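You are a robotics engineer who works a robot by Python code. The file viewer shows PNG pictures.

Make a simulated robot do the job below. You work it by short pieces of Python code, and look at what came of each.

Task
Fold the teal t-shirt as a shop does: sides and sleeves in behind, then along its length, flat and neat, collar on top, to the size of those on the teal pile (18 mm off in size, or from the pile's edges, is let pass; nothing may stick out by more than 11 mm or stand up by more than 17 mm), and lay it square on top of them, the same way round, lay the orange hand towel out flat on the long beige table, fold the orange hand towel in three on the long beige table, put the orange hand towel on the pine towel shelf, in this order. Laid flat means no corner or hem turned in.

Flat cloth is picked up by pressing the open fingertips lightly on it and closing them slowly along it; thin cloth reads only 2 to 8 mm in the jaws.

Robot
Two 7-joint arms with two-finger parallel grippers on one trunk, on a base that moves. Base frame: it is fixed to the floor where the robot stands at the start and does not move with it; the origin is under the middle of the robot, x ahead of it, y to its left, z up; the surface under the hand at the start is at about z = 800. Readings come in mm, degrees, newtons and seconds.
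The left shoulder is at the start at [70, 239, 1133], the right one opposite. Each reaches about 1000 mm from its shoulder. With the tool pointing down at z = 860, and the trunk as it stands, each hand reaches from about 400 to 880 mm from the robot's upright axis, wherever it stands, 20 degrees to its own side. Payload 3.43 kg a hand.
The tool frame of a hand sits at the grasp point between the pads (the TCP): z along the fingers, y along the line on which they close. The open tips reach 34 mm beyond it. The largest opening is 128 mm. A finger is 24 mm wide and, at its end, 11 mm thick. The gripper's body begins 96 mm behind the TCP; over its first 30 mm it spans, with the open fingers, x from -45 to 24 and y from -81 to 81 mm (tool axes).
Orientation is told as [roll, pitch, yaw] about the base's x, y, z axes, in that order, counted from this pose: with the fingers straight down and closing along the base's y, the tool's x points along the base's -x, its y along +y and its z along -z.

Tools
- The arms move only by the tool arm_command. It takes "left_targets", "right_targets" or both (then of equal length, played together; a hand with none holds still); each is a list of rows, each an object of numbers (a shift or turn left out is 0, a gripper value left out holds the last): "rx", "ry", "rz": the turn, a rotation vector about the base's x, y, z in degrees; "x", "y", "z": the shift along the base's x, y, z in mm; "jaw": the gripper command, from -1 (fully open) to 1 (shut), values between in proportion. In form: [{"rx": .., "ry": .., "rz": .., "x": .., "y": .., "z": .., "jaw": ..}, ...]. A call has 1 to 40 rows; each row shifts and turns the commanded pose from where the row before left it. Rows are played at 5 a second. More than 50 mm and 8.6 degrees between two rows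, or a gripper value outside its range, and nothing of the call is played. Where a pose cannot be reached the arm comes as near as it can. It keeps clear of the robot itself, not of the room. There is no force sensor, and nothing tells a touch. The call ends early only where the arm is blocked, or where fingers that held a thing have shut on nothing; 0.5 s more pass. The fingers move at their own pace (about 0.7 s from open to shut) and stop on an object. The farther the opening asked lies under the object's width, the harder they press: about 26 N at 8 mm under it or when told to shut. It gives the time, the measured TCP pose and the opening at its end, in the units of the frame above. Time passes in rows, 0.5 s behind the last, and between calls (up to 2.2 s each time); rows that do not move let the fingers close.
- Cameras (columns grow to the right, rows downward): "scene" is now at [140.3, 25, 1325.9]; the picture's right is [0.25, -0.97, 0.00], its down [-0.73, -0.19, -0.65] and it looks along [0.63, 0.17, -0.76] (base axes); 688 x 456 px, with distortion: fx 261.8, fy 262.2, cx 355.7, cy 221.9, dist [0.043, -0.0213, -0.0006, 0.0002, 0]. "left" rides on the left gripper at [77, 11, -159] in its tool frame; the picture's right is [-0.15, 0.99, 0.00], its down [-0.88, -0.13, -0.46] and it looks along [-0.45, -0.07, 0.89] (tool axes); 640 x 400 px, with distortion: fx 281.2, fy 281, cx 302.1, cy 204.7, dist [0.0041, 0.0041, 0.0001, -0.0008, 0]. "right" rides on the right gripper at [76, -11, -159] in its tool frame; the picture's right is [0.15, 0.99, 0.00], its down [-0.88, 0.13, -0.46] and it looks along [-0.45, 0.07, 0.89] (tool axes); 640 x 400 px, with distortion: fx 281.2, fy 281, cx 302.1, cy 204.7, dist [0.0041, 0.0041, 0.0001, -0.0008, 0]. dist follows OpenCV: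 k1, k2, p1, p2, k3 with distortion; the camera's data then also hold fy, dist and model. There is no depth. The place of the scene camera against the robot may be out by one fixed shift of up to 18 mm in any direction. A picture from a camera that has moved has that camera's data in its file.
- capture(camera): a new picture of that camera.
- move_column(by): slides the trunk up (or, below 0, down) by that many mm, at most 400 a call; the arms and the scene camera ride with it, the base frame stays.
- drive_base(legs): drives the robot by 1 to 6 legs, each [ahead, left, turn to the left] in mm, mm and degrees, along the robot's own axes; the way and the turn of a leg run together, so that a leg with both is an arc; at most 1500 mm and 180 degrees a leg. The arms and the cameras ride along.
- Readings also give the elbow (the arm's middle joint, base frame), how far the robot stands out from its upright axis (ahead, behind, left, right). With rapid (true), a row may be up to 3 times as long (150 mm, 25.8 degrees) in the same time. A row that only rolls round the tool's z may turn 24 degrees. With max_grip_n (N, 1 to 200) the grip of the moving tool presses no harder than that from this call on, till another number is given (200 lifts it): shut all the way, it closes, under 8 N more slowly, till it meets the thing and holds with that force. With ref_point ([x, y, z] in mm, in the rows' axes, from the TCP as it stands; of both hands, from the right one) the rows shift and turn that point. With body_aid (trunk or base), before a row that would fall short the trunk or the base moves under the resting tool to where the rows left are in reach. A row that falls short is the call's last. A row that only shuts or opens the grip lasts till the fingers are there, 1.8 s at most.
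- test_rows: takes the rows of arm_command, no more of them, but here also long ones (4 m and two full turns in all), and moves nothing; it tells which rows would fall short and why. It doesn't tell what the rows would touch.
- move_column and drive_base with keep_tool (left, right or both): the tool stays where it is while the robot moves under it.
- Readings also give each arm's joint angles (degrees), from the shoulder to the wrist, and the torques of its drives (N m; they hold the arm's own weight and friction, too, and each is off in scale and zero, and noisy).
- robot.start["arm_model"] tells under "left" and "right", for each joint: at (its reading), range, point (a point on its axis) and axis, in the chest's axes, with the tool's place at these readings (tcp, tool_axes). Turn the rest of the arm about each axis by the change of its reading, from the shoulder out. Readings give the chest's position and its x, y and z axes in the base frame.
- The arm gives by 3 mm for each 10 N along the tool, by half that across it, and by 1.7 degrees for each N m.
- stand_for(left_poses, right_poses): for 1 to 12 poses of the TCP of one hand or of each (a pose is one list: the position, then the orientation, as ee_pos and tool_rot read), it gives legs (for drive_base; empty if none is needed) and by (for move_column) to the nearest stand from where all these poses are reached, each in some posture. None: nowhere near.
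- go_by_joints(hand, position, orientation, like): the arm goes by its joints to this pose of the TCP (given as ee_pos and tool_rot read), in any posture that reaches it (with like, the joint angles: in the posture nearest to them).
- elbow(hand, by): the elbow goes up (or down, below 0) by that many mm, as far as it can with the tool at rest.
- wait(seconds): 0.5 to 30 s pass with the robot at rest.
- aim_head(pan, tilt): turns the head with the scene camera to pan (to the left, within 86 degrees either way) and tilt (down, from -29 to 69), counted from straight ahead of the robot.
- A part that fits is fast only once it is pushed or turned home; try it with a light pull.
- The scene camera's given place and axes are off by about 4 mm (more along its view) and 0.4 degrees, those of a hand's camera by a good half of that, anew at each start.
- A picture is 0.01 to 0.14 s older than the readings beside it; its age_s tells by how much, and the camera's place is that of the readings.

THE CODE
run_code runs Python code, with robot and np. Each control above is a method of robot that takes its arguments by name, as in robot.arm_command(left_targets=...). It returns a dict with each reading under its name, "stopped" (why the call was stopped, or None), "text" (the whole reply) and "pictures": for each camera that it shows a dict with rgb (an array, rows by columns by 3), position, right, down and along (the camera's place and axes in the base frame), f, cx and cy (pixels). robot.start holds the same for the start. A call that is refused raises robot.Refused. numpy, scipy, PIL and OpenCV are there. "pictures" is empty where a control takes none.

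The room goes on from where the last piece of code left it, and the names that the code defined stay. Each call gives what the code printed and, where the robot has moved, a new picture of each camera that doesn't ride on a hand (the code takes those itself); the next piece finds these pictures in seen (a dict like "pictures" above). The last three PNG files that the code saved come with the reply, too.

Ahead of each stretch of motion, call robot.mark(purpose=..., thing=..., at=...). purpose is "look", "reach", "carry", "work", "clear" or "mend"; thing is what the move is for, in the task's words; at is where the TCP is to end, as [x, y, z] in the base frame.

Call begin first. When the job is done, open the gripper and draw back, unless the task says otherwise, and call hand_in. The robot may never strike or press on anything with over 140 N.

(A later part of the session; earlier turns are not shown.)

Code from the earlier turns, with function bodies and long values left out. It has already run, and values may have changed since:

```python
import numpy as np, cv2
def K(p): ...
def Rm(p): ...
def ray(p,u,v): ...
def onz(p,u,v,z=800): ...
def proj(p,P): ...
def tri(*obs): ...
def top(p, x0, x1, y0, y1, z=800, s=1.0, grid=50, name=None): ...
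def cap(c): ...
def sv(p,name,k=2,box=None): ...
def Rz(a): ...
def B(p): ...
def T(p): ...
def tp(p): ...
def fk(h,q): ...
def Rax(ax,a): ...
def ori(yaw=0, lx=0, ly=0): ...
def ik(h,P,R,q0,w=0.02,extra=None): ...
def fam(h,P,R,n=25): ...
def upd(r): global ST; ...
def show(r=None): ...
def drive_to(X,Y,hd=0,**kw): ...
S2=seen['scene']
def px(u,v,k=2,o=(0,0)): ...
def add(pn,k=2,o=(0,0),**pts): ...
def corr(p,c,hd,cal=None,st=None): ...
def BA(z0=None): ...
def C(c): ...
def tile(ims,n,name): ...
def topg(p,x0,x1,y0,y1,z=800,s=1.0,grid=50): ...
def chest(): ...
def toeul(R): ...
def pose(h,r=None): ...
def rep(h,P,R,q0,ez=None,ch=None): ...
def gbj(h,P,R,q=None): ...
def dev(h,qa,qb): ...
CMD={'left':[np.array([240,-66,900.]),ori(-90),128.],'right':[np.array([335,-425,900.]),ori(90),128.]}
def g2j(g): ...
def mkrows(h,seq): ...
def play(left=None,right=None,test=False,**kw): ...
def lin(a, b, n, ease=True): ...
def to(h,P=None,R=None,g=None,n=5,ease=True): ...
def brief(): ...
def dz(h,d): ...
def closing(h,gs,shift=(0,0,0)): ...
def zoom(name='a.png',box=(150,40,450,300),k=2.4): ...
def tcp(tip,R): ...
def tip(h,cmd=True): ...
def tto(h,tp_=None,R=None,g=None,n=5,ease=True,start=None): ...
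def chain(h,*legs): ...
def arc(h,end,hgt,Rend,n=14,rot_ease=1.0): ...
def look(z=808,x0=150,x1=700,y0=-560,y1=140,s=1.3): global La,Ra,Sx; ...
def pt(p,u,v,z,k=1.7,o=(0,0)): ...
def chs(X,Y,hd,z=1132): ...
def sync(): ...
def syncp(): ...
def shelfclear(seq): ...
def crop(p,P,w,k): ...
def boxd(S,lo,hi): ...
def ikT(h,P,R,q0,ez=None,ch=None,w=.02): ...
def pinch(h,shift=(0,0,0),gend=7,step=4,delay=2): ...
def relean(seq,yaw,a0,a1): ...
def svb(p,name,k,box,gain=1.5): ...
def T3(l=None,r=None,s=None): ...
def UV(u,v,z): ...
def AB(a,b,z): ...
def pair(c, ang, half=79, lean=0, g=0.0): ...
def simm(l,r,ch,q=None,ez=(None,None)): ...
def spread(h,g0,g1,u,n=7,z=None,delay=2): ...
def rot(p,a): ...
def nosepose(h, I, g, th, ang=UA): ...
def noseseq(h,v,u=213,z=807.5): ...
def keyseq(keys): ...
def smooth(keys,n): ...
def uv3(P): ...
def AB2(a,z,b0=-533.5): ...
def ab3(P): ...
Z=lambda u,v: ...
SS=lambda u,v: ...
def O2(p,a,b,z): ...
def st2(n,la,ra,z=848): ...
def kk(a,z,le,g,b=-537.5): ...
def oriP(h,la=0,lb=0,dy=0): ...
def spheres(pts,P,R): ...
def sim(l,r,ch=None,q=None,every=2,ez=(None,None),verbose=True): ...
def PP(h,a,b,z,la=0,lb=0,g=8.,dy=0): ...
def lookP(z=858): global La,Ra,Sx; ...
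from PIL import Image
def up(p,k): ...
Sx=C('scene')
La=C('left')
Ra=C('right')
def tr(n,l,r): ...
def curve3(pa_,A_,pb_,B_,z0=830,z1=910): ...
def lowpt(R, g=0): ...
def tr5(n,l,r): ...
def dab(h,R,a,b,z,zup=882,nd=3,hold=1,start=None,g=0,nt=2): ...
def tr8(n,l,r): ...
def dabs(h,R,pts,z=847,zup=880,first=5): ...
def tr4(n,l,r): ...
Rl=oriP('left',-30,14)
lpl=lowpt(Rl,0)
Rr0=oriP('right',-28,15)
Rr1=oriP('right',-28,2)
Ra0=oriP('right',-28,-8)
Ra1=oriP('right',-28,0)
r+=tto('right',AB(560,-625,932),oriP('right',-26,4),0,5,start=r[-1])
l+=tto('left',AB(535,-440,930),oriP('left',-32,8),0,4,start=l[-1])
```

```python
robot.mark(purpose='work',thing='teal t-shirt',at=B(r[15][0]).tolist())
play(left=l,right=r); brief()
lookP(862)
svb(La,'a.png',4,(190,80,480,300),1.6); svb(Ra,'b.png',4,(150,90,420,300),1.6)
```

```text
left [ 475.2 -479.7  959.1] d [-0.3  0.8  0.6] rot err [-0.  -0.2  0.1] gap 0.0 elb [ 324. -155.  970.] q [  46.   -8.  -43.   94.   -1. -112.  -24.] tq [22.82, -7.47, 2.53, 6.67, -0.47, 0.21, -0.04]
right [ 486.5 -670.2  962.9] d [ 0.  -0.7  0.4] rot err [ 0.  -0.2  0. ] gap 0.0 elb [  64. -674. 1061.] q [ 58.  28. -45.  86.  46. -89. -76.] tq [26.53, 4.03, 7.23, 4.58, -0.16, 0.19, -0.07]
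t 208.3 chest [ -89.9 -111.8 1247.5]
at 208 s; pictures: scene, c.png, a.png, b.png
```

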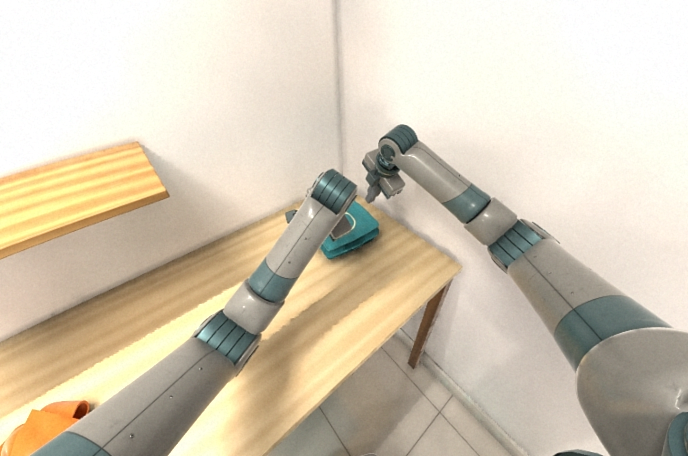

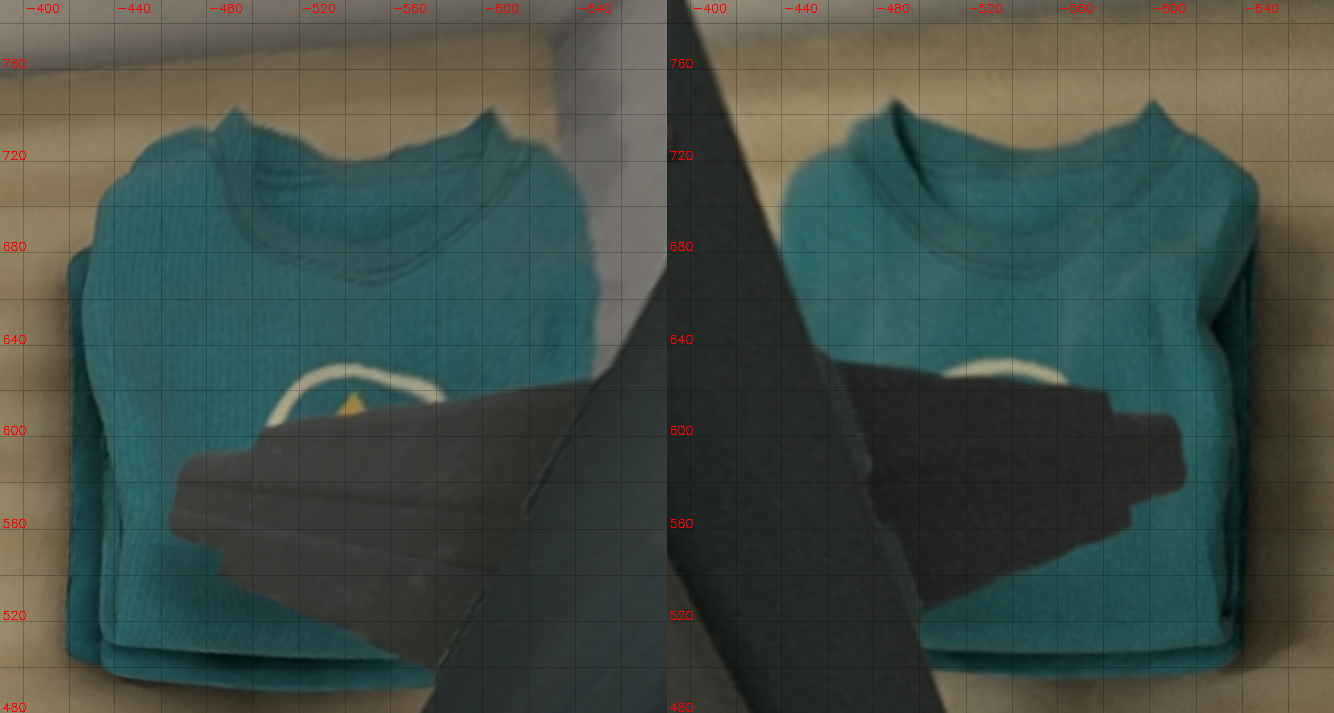

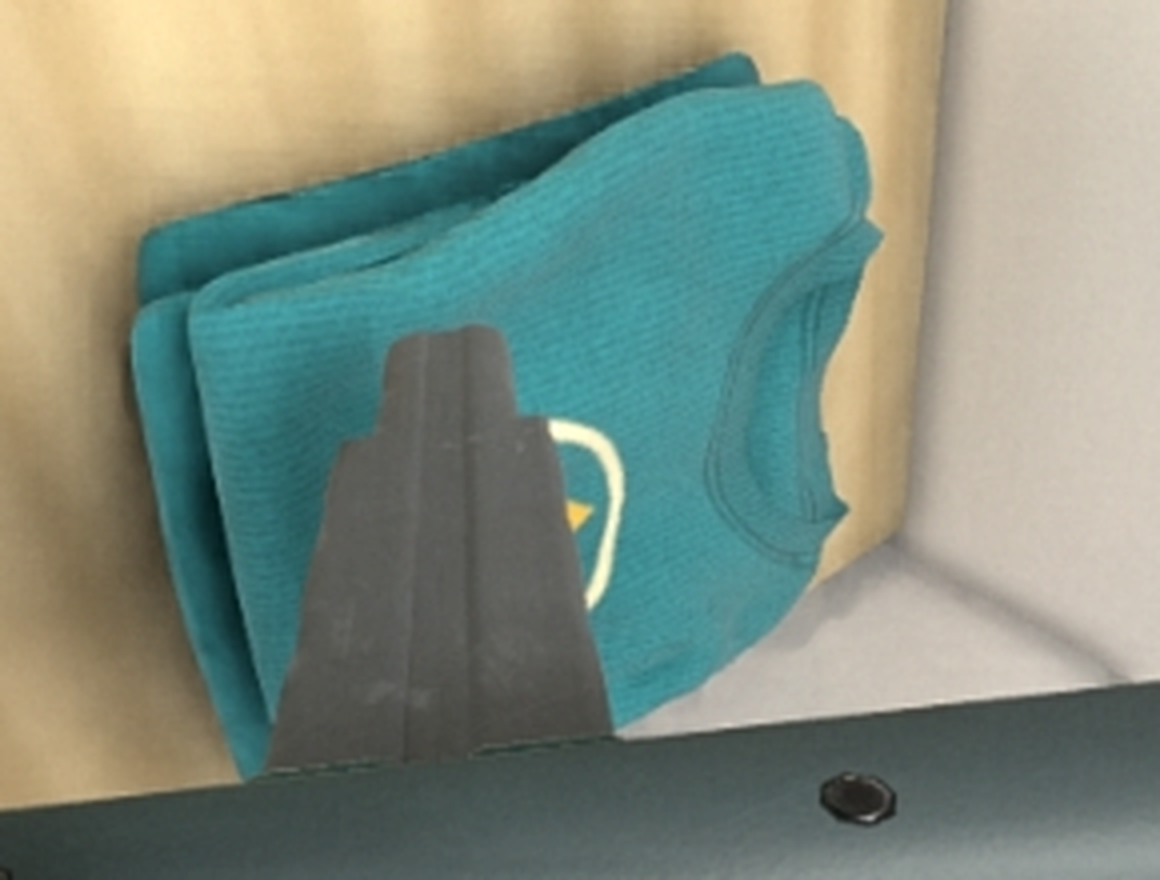

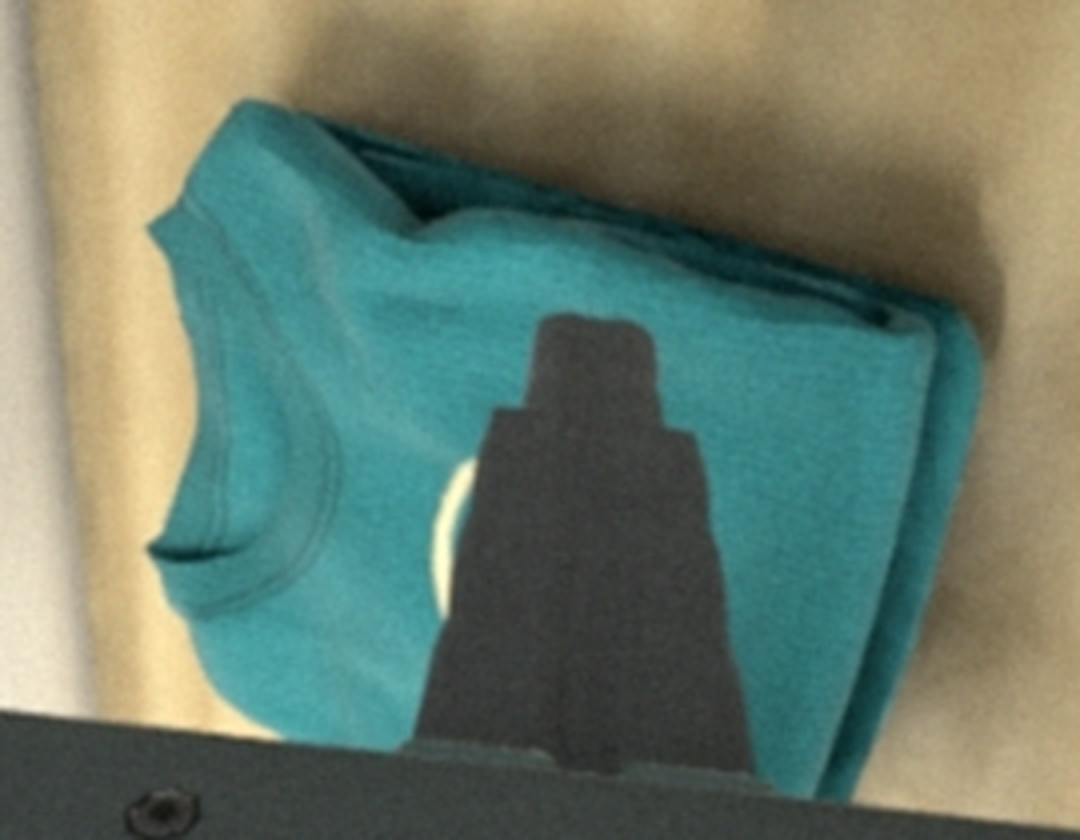

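```python
Rr=oriP('right',-28,2)
r=dabs('right',Rr,[(668,-613),(638,-615),(605,-616),(570,-616)],z=847,zup=884)
r+=tto('right',AB(545,-622,932),oriP('right',-26,4),0,3,start=r[-1])
sim(None,r,every=6)
robot.mark(purpose='work',thing='teal t-shirt',at=B(r[25][0]).tolist())
play(right=r); brief()
lookP(862)
svb(La,'a.png',4,(190,80,480,300),1.6); svb(Ra,'b.png',4,(150,90,420,300),1.6)
```

```text
0  r q[59, 26, -45, 82, 46, -87, -77] e0 el[80, -669, 1061] rw/bw/shelf/arms/table [54, 273, 190, 105, 95]
6  r q[63, 12, -47, 49, 44, -69, -89] e0 el[160, -601, 1074] rw/bw/shelf/arms/table [49, 177, 190, 95, 95]
12  r q[60, 17, -47, 60, 44, -72, -85] e0 el[129, -622, 1054] rw/bw/shelf/arms/table [50, 207, 190, 102, 95]
18  r q[56, 21, -47, 70, 43, -75, -82] e0 el[97, -640, 1037] rw/bw/shelf/arms/table [52, 240, 190, 102, 95]
24  r q[53, 25, -46, 79, 44, -78, -79] e0 el[65, -656, 1024] rw/bw/shelf/arms/table [55, 275, 190, 103, 95]
30  r q[57, 29, -45, 89, 47, -90, -75] e0 el[56, -682, 1055] rw/bw/shelf/arms/table [51, 304, 190, 100, 95]
left [ 475.1 -479.9  959.1] d [-0.4  0.7  0.6] rot err [-0.  -0.2  0.1] gap 0.0 elb [ 324. -155.  970.] q [  46.   -8.  -43.   94.   -1. -112.  -24.] tq [23.55, -6.78, 2.61, 6.89, -0.47, 0.23, -0.04]
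right [ 471.9 -665.9  962.8] d [ 0.2 -0.7  0.3] rot err [ 0.2 -0.2 -0.1] gap 0.0 elb [  52. -681. 1060.] q [ 57.  30. -45.  89.  47. -89. -74.] tq [25.89, 4.4, 7.36, 4.36, -0.19, 0.18, -0.07]
t 215.2 chest [ -90.2 -111.8 1247.1]
at 215 s; pictures: scene, c.png, a.png, b.png
```

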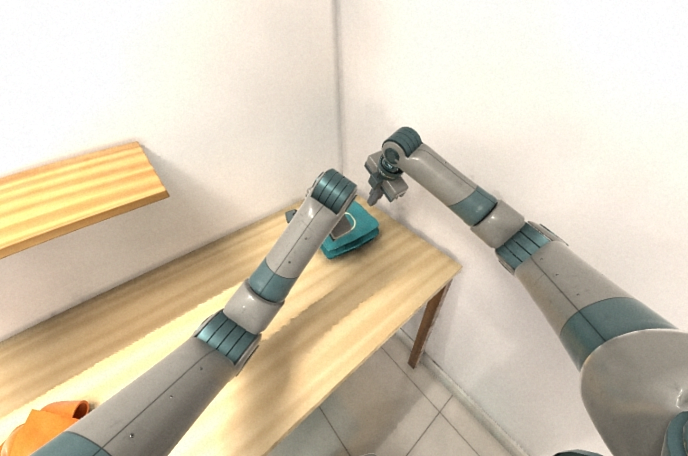

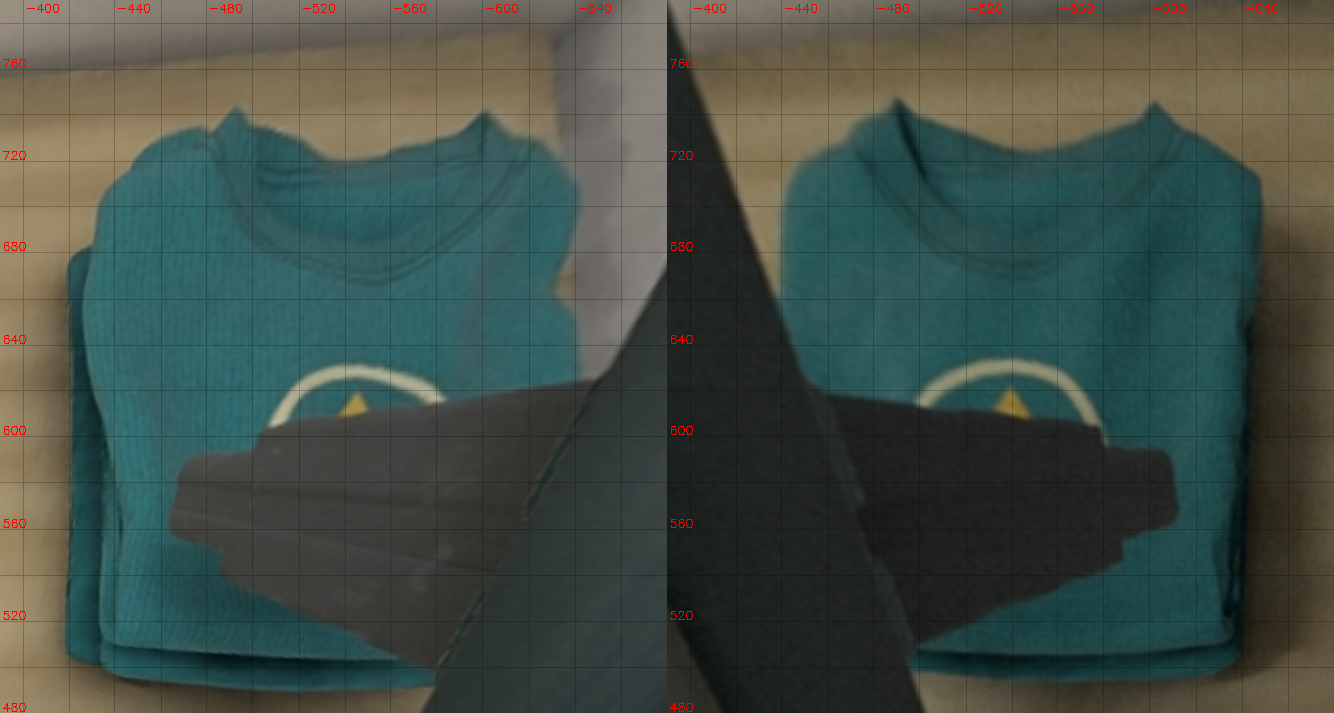

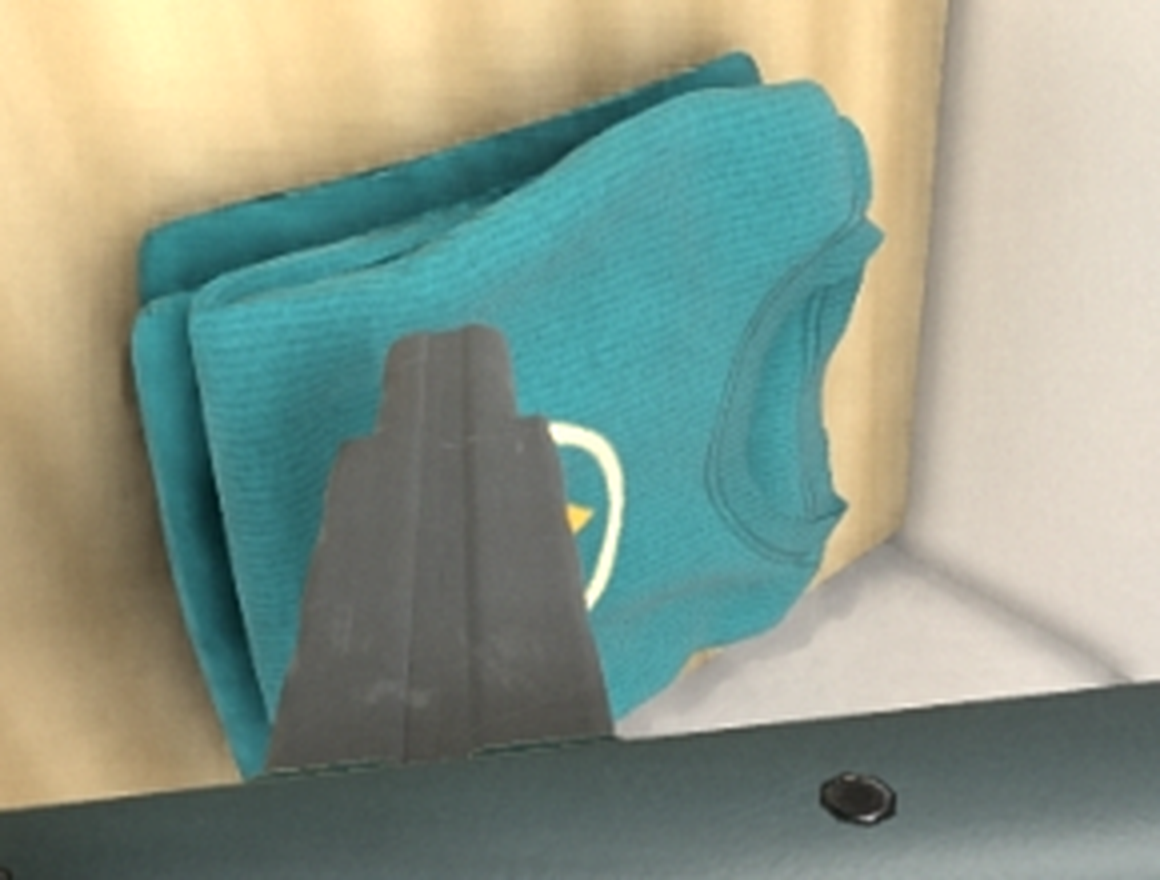

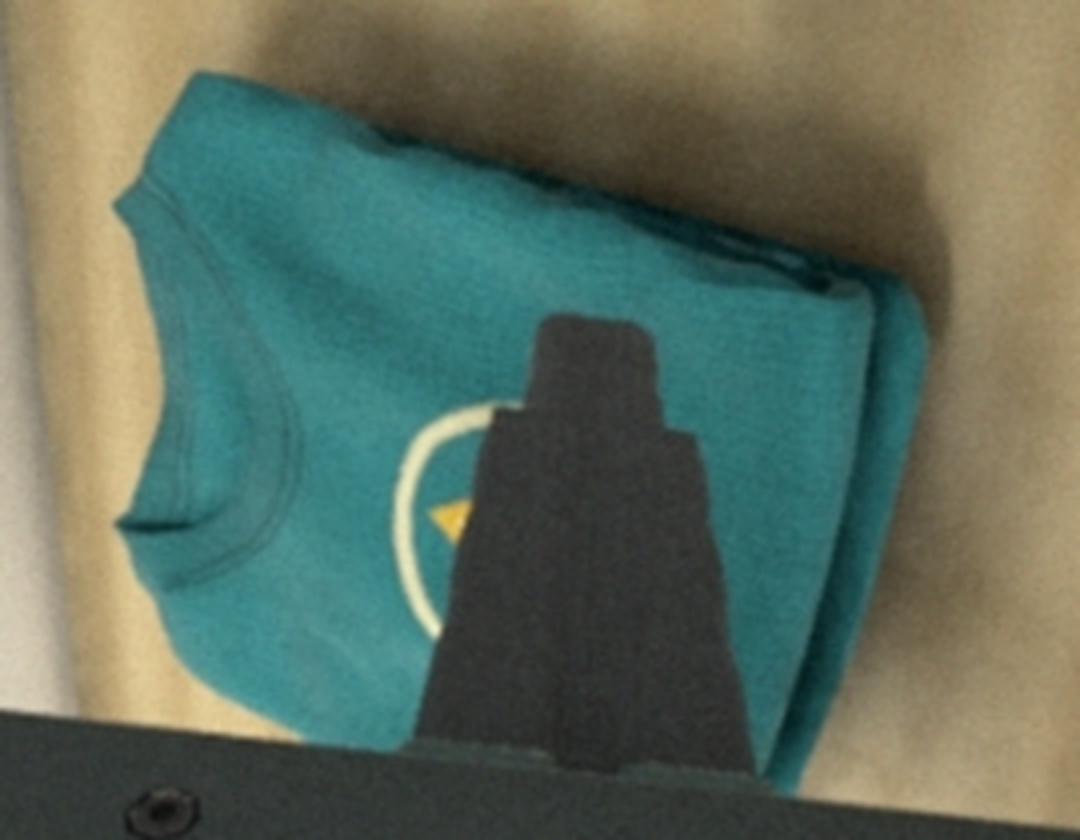

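```python
print(type(CMD['left'][1]), La['position'], La['right'])
def Rm(R): return R.as_matrix() if hasattr(R,'as_matrix') else np.array(R)
def camat(h,ref,P,R):
    P0,R0=pose(h)[:2]; R0=Rm(R0); R=Rm(R); q=dict(ref); M=R@R0.T
    q['position']=np.array(P)+M@(np.array(ref['position'])-P0)
    for k in ('right','down','along'): q[k]=M@np.array(ref[k])
    return q
def edge_b(cam,u,v,zc,rad,side):
    # tangent ray to a cylinder along a; returns a and the outer b
    c=ab3(cam['position']); p=ab3(onz(cam,u,v,zc)); 
    ang=np.arctan2(abs(p[1]-c[1]),c[2]-zc)
    return np.round([p[0], p[1]-side*rad/np.cos(ang)+side*rad, np.degrees(ang)],1)
Rt=oriP('left',-30,0); c1=camat('left',La,np.array([634.1,-533.4,881.5]),Rt)
print('cam',ab3(c1['position']))
for n,pts,zc in (('upper',[(590,252),(500,285),(400,319),(260,360)],828),('lower',[(590,229),(500,257),(400,285),(200,338),(20,365)],809)):
    print(n,[edge_b(c1,*px(u,v,2),zc,8,+1).tolist() for u,v in pts])
c2=camat('left',La,np.array([582.4,-480.5,945.2]),oriP('left',-28,0)); print('cam',ab3(c2['position']))
for n,pts,zc in (('upper',[(650,304),(540,345),(440,378)],828),('lower',[(645,284),(540,321),(400,361),(285,391)],809)):
    print(n,[edge_b(c2,*px(u,v,2),zc,8,+1).tolist() for u,v in pts])
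c3=camat('right',Ra,np.array([563.8,-690.3,944.8]),oriP('right',-28,8)); print('cam',ab3(c3['position']))
for n,pts,zc in (('upper',[(335,200),(380,217),(520,262),(700,318),(900,378)],828),('lower',[(340,175),(440,208),(600,258),(800,322),(1060,402)],809)):
    print(n,[edge_b(c3,*px(u,v,4,(190,110)),zc,8,-1).tolist() for u,v in pts])
print('now left',ab3(La['position']))
for n,pts,zc in (('upper',[(150,303),(185,291)],828),('lower',[(160,229),(300,193),(500,135),(725,55)],809)):
    print(n,[edge_b(La,*px(u,v,4,(190,80)),zc,8,+1).tolist() for u,v in pts])
print('top',[edge_b(La,*px(u,v,4,(190,80)),856,4,+1).tolist() for u,v in [(215,280),(300,256),(400,229),(500,198),(560,158),(620,121),(690,91),(750,86),(805,80)]])
print('now right',ab3(Ra['position']))
print('upper',[edge_b(Ra,*px(u,v,4,(150,90)),828,8,-1).tolist() for u,v in [(890,273),(800,250),(700,220)]])
print('top',[edge_b(Ra,*px(u,v,4,(150,90)),856,4,-1).tolist() for u,v in [(200,72),(240,78),(300,99),(350,119),(400,143),(470,167),(560,196),(640,222),(720,258),(850,280)]])
```

```text
<class 'numpy.ndarray'> [ 412.42038659 -376.37582438 1089.03778022] [ 0.82190774 -0.17940377  0.54063107]
cam [ 610.5 -397.  1025.9]
Traceback (most recent call last):
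  File "code110", line 16, in <module>
    print(n,[edge_b(c1,*px(u,v,2),zc,8,+1).tolist() for u,v in pts])
             ~~~~~~^^^^^^^^^^^^^^^^^^^^^^^
  File "code110", line 10, in edge_b
    c=ab3(cam['position']); p=ab3(onz(cam,u,v,zc));
                                  ~~~^^^^^^^^^^^^
  File "code2", line 8, in onz
    d=ray(p,u,v);o=np.array(p['position'],float);return o+d*(z-o[2])/d[2]
  File "code2", line 6, in ray
    d=Rm(p).T@np.array([x[0],x[1],1]); return d/np.linalg.norm(d)
      ~~~~~~~^~~~~~~~~~~~~~~~~~~~~~~~
ValueError: matmul: Input operand 0 does not have enough dimensions (has 0, gufunc core with signature (n?,k),(k,m?)->(n?,m?) requires 1)
at 215 s; pictures: none, as the robot has not moved
```

```python
def Rm(p): return np.array([p['right'],p['down'],p['along']],float)
def camat(h,ref,P,R):
    P0,R0=pose(h)[:2]; q=dict(ref); M=np.array(R)@np.array(R0).T
    q['position']=np.array(P)+M@(np.array(ref['position'])-P0)
    for k in ('right','down','along'): q[k]=M@np.array(ref[k])
    return q
c1=camat('left',La,np.array([634.1,-533.4,881.5]),Rt)
print('cam',ab3(c1['position']))
for n,pts,zc in (('upper',[(590,252),(500,285),(400,319),(260,360)],828),('lower',[(590,229),(500,257),(400,285),(200,338),(20,365)],809)):
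    print(n,[edge_b(c1,*px(u,v,2),zc,8,+1).tolist() for u,v in pts])
c2=camat('left',La,np.array([582.4,-480.5,945.2]),oriP('left',-28,0)); print('cam',ab3(c2['position']))
for n,pts,zc in (('upper',[(650,304),(540,345),(440,378)],828),('lower',[(645,284),(540,321),(400,361),(285,391)],809)):
    print(n,[edge_b(c2,*px(u,v,2),zc,8,+1).tolist() for u,v in pts])
c3=camat('right',Ra,np.array([563.8,-690.3,944.8]),oriP('right',-28,8)); print('cam',ab3(c3['position']))
for n,pts,zc in (('upper',[(335,200),(380,217),(520,262),(700,318),(900,378)],828),('lower',[(340,175),(440,208),(600,258),(800,322),(1060,402)],809)):
    print(n,[edge_b(c3,*px(u,v,4,(190,110)),zc,8,-1).tolist() for u,v in pts])
print('now left',ab3(La['position']))
for n,pts,zc in (('upper',[(150,303),(185,291)],828),('lower',[(160,229),(300,193),(500,135),(725,55)],809)):
    print(n,[edge_b(La,*px(u,v,4,(190,80)),zc,8,+1).tolist() for u,v in pts])
print('top',[edge_b(La,*px(u,v,4,(190,80)),856,4,+1).tolist() for u,v in [(215,280),(300,256),(400,229),(500,198),(560,158),(620,121),(690,91),(750,86),(805,80)]])
print('now right',ab3(Ra['position']))
print('upper',[edge_b(Ra,*px(u,v,4,(150,90)),828,8,-1).tolist() for u,v in [(890,273),(800,250),(700,220)]])
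print('top',[edge_b(Ra,*px(u,v,4,(150,90)),856,4,-1).tolist() for u,v in [(200,72),(240,78),(300,99),(350,119),(400,143),(470,167),(560,196),(640,222),(720,258),(850,280)]])
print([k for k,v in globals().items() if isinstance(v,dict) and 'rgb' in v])
```

```text
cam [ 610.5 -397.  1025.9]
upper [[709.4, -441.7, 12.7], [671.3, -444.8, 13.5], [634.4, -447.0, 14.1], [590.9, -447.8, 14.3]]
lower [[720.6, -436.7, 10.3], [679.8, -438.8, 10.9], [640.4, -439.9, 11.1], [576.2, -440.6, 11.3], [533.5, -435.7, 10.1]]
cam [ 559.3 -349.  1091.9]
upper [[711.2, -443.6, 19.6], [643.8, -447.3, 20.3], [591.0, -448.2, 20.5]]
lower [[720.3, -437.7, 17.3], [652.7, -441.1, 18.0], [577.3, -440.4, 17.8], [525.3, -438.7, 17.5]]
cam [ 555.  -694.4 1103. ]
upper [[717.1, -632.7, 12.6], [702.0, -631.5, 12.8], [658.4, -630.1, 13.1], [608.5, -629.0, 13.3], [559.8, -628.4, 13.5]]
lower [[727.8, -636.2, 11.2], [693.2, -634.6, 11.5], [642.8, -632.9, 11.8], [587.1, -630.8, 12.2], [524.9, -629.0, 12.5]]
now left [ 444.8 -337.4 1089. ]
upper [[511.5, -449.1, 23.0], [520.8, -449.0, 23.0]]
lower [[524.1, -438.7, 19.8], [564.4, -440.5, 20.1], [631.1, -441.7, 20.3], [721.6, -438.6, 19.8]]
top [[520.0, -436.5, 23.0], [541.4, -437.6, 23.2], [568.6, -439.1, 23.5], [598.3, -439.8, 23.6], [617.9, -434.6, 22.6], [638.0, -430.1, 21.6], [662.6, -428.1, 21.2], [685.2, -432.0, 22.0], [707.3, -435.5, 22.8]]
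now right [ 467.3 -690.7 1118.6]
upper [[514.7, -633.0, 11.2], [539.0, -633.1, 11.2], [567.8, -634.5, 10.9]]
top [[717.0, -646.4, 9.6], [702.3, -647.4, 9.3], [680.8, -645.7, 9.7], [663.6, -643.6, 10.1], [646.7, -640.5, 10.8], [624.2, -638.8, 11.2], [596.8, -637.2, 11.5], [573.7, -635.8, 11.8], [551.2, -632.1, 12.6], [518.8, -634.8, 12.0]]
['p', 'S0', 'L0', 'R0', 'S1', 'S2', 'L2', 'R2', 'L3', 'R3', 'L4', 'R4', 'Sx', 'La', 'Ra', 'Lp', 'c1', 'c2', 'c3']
at 215 s; pictures: none, as the robot has not moved
```

```python
import os,glob
print(sorted(glob.glob('*.png')))
print({k:np.round(globals()[k]['position']).tolist() for k in ['S0','L0','R0','S1','S2','L2','R2','L3','R3','L4','R4']})
ims=[up(globals()[k],1) for k in ['S0','S1','S2','L2','R2','L3','R3','L4','R4']]
W=Image.new('RGB',(688*3,456*3))
for i,im in enumerate(ims): W.paste(im,((i%3)*688,(i//3)*456))
W.save('a.png')
```

```text
['a.png', 'b.png', 'c.png']
{'S0': [140.0, 25.0, 1326.0], 'L0': [289.0, 510.0, 1587.0], 'R0': [286.0, -17.0, 1618.0], 'S1': [68.0, -86.0, 1325.0], 'S2': [-18.0, -180.0, 1338.0], 'L2': [-108.0, 359.0, 1586.0], 'R2': [107.0, -121.0, 1618.0], 'L3': [226.0, 113.0, 1060.0], 'R3': [523.0, -314.0, 1059.0], 'L4': [223.0, 110.0, 1002.0], 'R4': [521.0, -316.0, 1001.0]}
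at 215 s; pictures: none, as the robot has not moved
```

View /tmp/a.png

```text
The path /tmp/a.png does not exist. Please provide a valid path.
```

```python
print(os.getcwd())
W.save('b.png')
top(S2,150,820,-800,400,z=802,s=1.2,grid=50,name='c.png')
```

```text
/workdir/runs/start0
at 215 s; pictures: c.png
```

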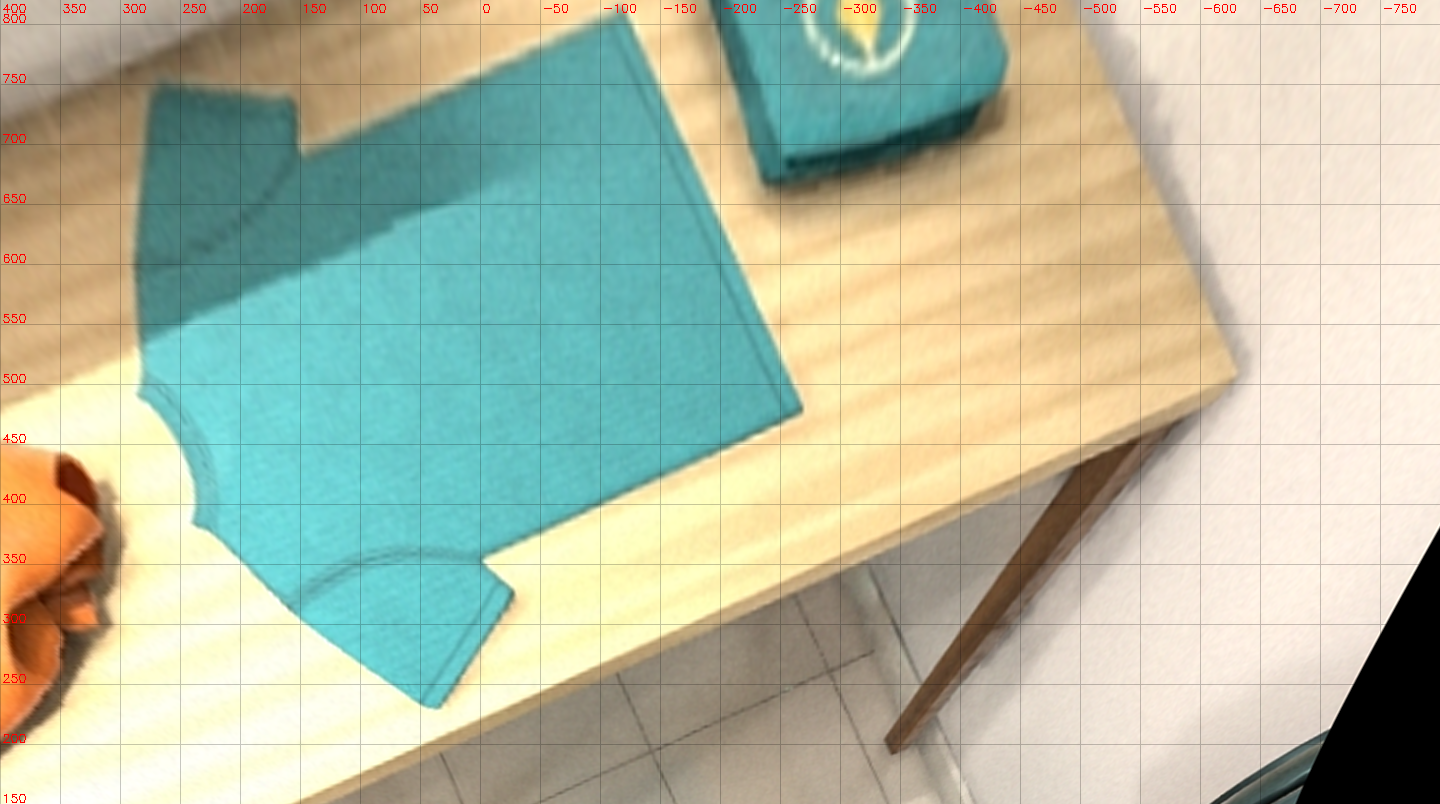

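```python
Rl=oriP('left',-30,0); Rr=oriP('right',-28,4); print(lowpt(Rl,0))
r=chain('right',dict(tp_=AB(703,-622,885),R=Rr,g=0,n=6),dict(tp_=AB(705,-622,852),R=Rr,g=0,n=3))
l=chain('left',dict(tp_=AB(645,-404,885),R=Rl,g=0,n=6),dict(tp_=AB(657,-404,851),R=Rl,g=0,n=3),dict(tp_=AB(657,-428,853),R=Rl,g=0,n=3,ease=False),dict(tp_=AB(655,-446,859),R=Rl,g=0,n=3,ease=False),dict(tp_=AB(652,-470,860),R=Rl,g=0,n=4,ease=False))
r+=[r[-1]]*(len(l)-len(r))
sim(l,r,every=3)
```

```text
[ -9.5 -12.   -5.5]
0  l q[46, -7, -43, 91, 0, -110, -25] e0 el[330, -156, 972] r q[58, 27, -46, 85, 46, -88, -76] e0 el[69, -676, 1059] rw/bw/shelf/arms/table [56, 287, 183, 103, 97]
3  l q[50, -5, -41, 80, 2, -105, -29] e0 el[355, -149, 990] r q[64, 16, -48, 59, 44, -76, -84] e0 el[143, -626, 1083] rw/bw/shelf/arms/table [49, 196, 147, 113, 115]
6  l q[51, -4, -40, 72, 3, -100, -31] e0 el[364, -148, 1000] r q[68, 8, -49, 39, 44, -66, -92] e0 el[189, -584, 1108] rw/bw/shelf/arms/table [45, 151, 134, 111, 125]
9  l q[51, -5, -41, 67, 3, -95, -30] e0 el[361, -154, 1001] r q[68, 7, -49, 35, 44, -63, -94] e0 el[193, -575, 1103] rw/bw/shelf/arms/table [45, 150, 142, 102, 117]
12  l q[53, -7, -41, 62, 2, -94, -30] e0 el[356, -174, 1014] r q[68, 7, -49, 35, 44, -63, -94] e0 el[193, -575, 1103] rw/bw/shelf/arms/table [45, 150, 147, 80, 120]
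15  l q[55, -10, -41, 58, 2, -92, -29] e0 el[352, -190, 1027] r q[68, 7, -49, 35, 44, -63, -94] e0 el[193, -575, 1103] rw/bw/shelf/arms/table [45, 150, 151, 62, 120]
18  l q[57, -12, -41, 54, 2, -91, -28] e0 el[346, -206, 1039] r q[68, 7, -49, 35, 44, -63, -94] e0 el[193, -575, 1103] rw/bw/shelf/arms/table [45, 150, 154, 44, 120]
at 215 s; pictures: none, as the robot has not moved
```

```python
robot.mark(purpose='mend',thing='teal t-shirt',at=B(l[-1][0]).tolist())
play(left=l,right=r); brief()
lookP(862)
svb(La,'a.png',3,(20,80,440,300),1.6); svb(Sx,'b.png',7,(270,160,410,280),1.2)
```

```text
left [ 589.4 -524.7  890.4] d [-0.4  0.9  1. ] rot err [ 0.1 -0.3  0.1] gap 0.0 elb [ 343. -202. 1038.] q [ 56. -12. -42.  55.   1. -91. -28.] tq [27.96, -7.24, 1.67, 7.46, -0.47, 0.32, -0.05]
right [ 631.4 -680.3  883.6] d [ 1.3 -0.7  1.7] rot err [ 0.1 -0.1  0.1] gap 0.0 elb [ 189. -574. 1104.] q [ 68.   8. -48.  37.  44. -64. -94.] tq [28.53, 1.17, 2.99, 4.59, -0.25, -0.08, -0.07]
t 219.5 chest [ -89.4 -111.4 1247.2]
at 220 s; pictures: scene, c.png, a.png, b.png
```

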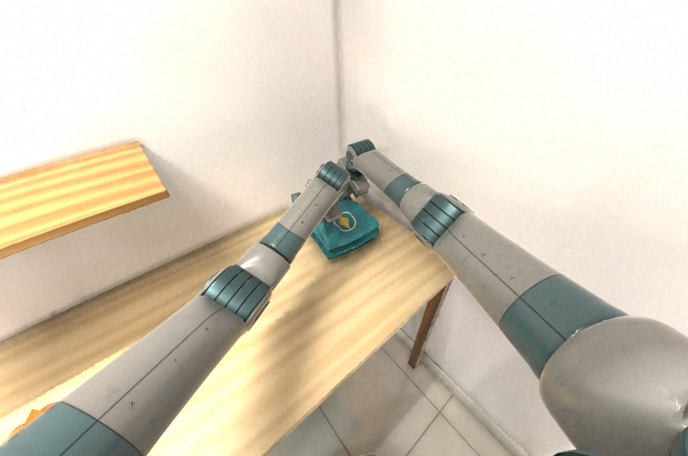

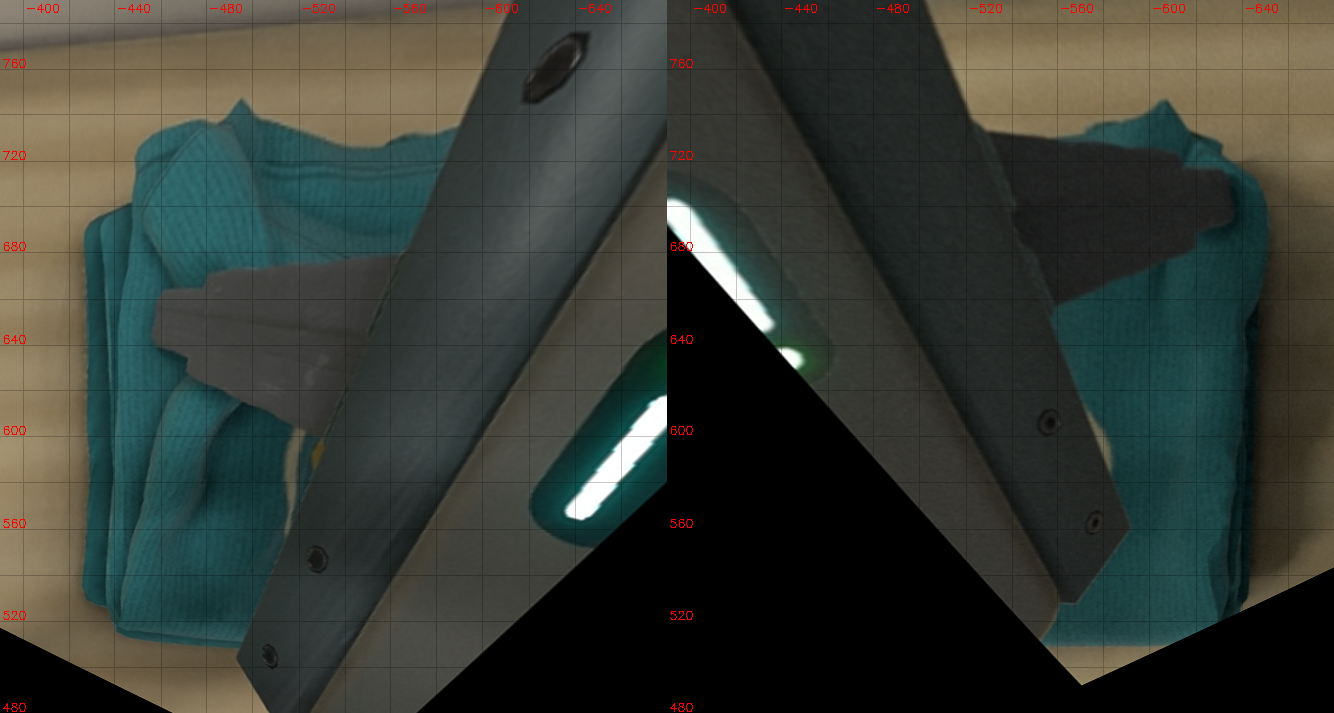

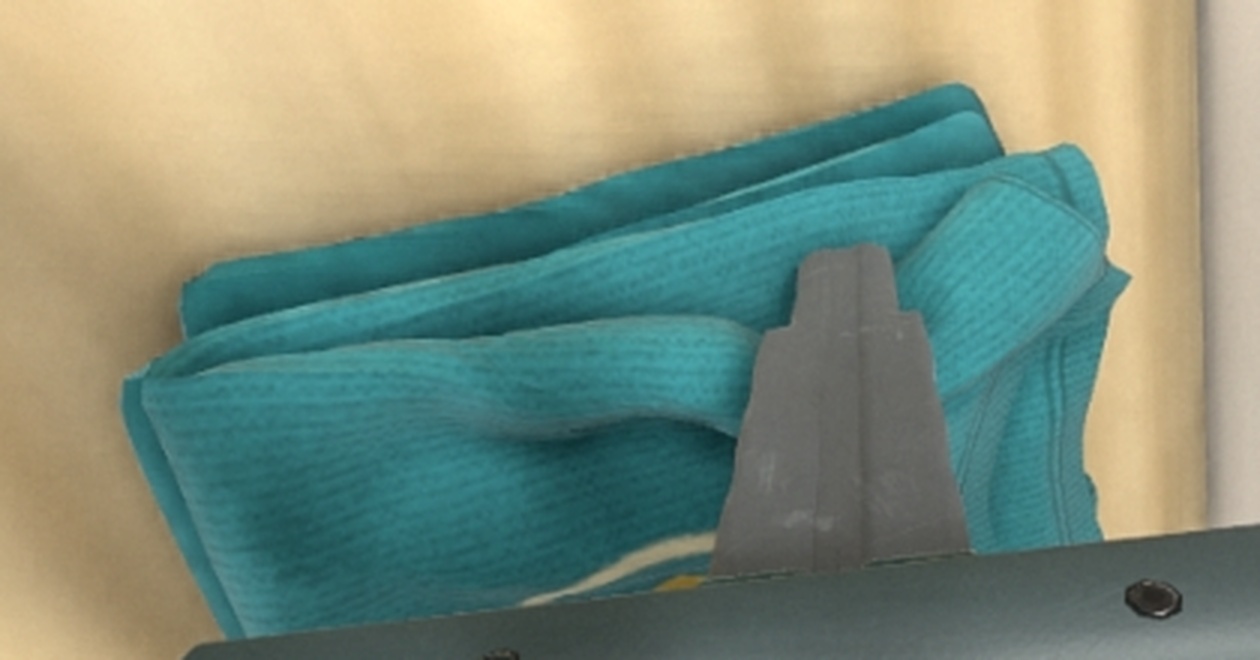

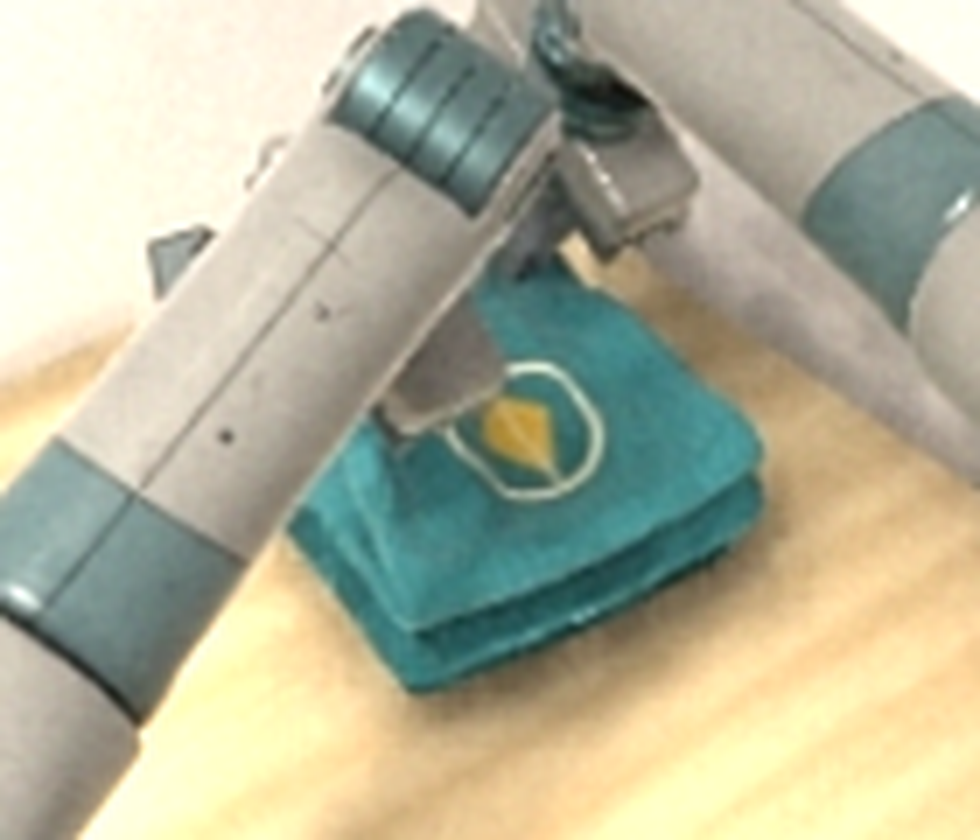

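```python
l=chain('left',dict(tp_=AB(651,-479,857.5),R=Rl,g=0,n=3),dict(tp_=AB(651,-420,861),R=Rl,g=0,n=6),dict(tp_=AB(590,-425,920),R=oriP('left',-30,4),g=0,n=4))
robot.mark(purpose='mend',thing='teal t-shirt',at=B(l[2][0]).tolist())
play(left=l); brief()
lookP(862)
svb(La,'a.png',4,(150,80,440,300),1.6); svb(Sx,'b.png',7,(270,160,410,280),1.2)
```

```text
left [ 531.5 -472.1  950.4] d [-0.8  0.8  1. ] rot err [-0.  -0.4  0.2] gap 0.0 elb [ 346. -155.  991.] q [  50.   -6.  -40.   84.    2. -109.  -28.] tq [24.66, -5.69, 3.17, 6.84, -0.33, 0.12, -0.15]
right [ 631.3 -680.2  883.5] d [ 1.2 -0.6  1.6] rot err [ 0.1 -0.1  0.1] gap 0.0 elb [ 189. -574. 1104.] q [ 68.   7. -48.  36.  44. -64. -94.] tq [28.51, 0.86, 2.94, 4.61, -0.28, -0.17, -0.04]
t 222.9 chest [ -89.6 -111.1 1247.2]
at 223 s; pictures: scene, c.png, a.png, b.png
```

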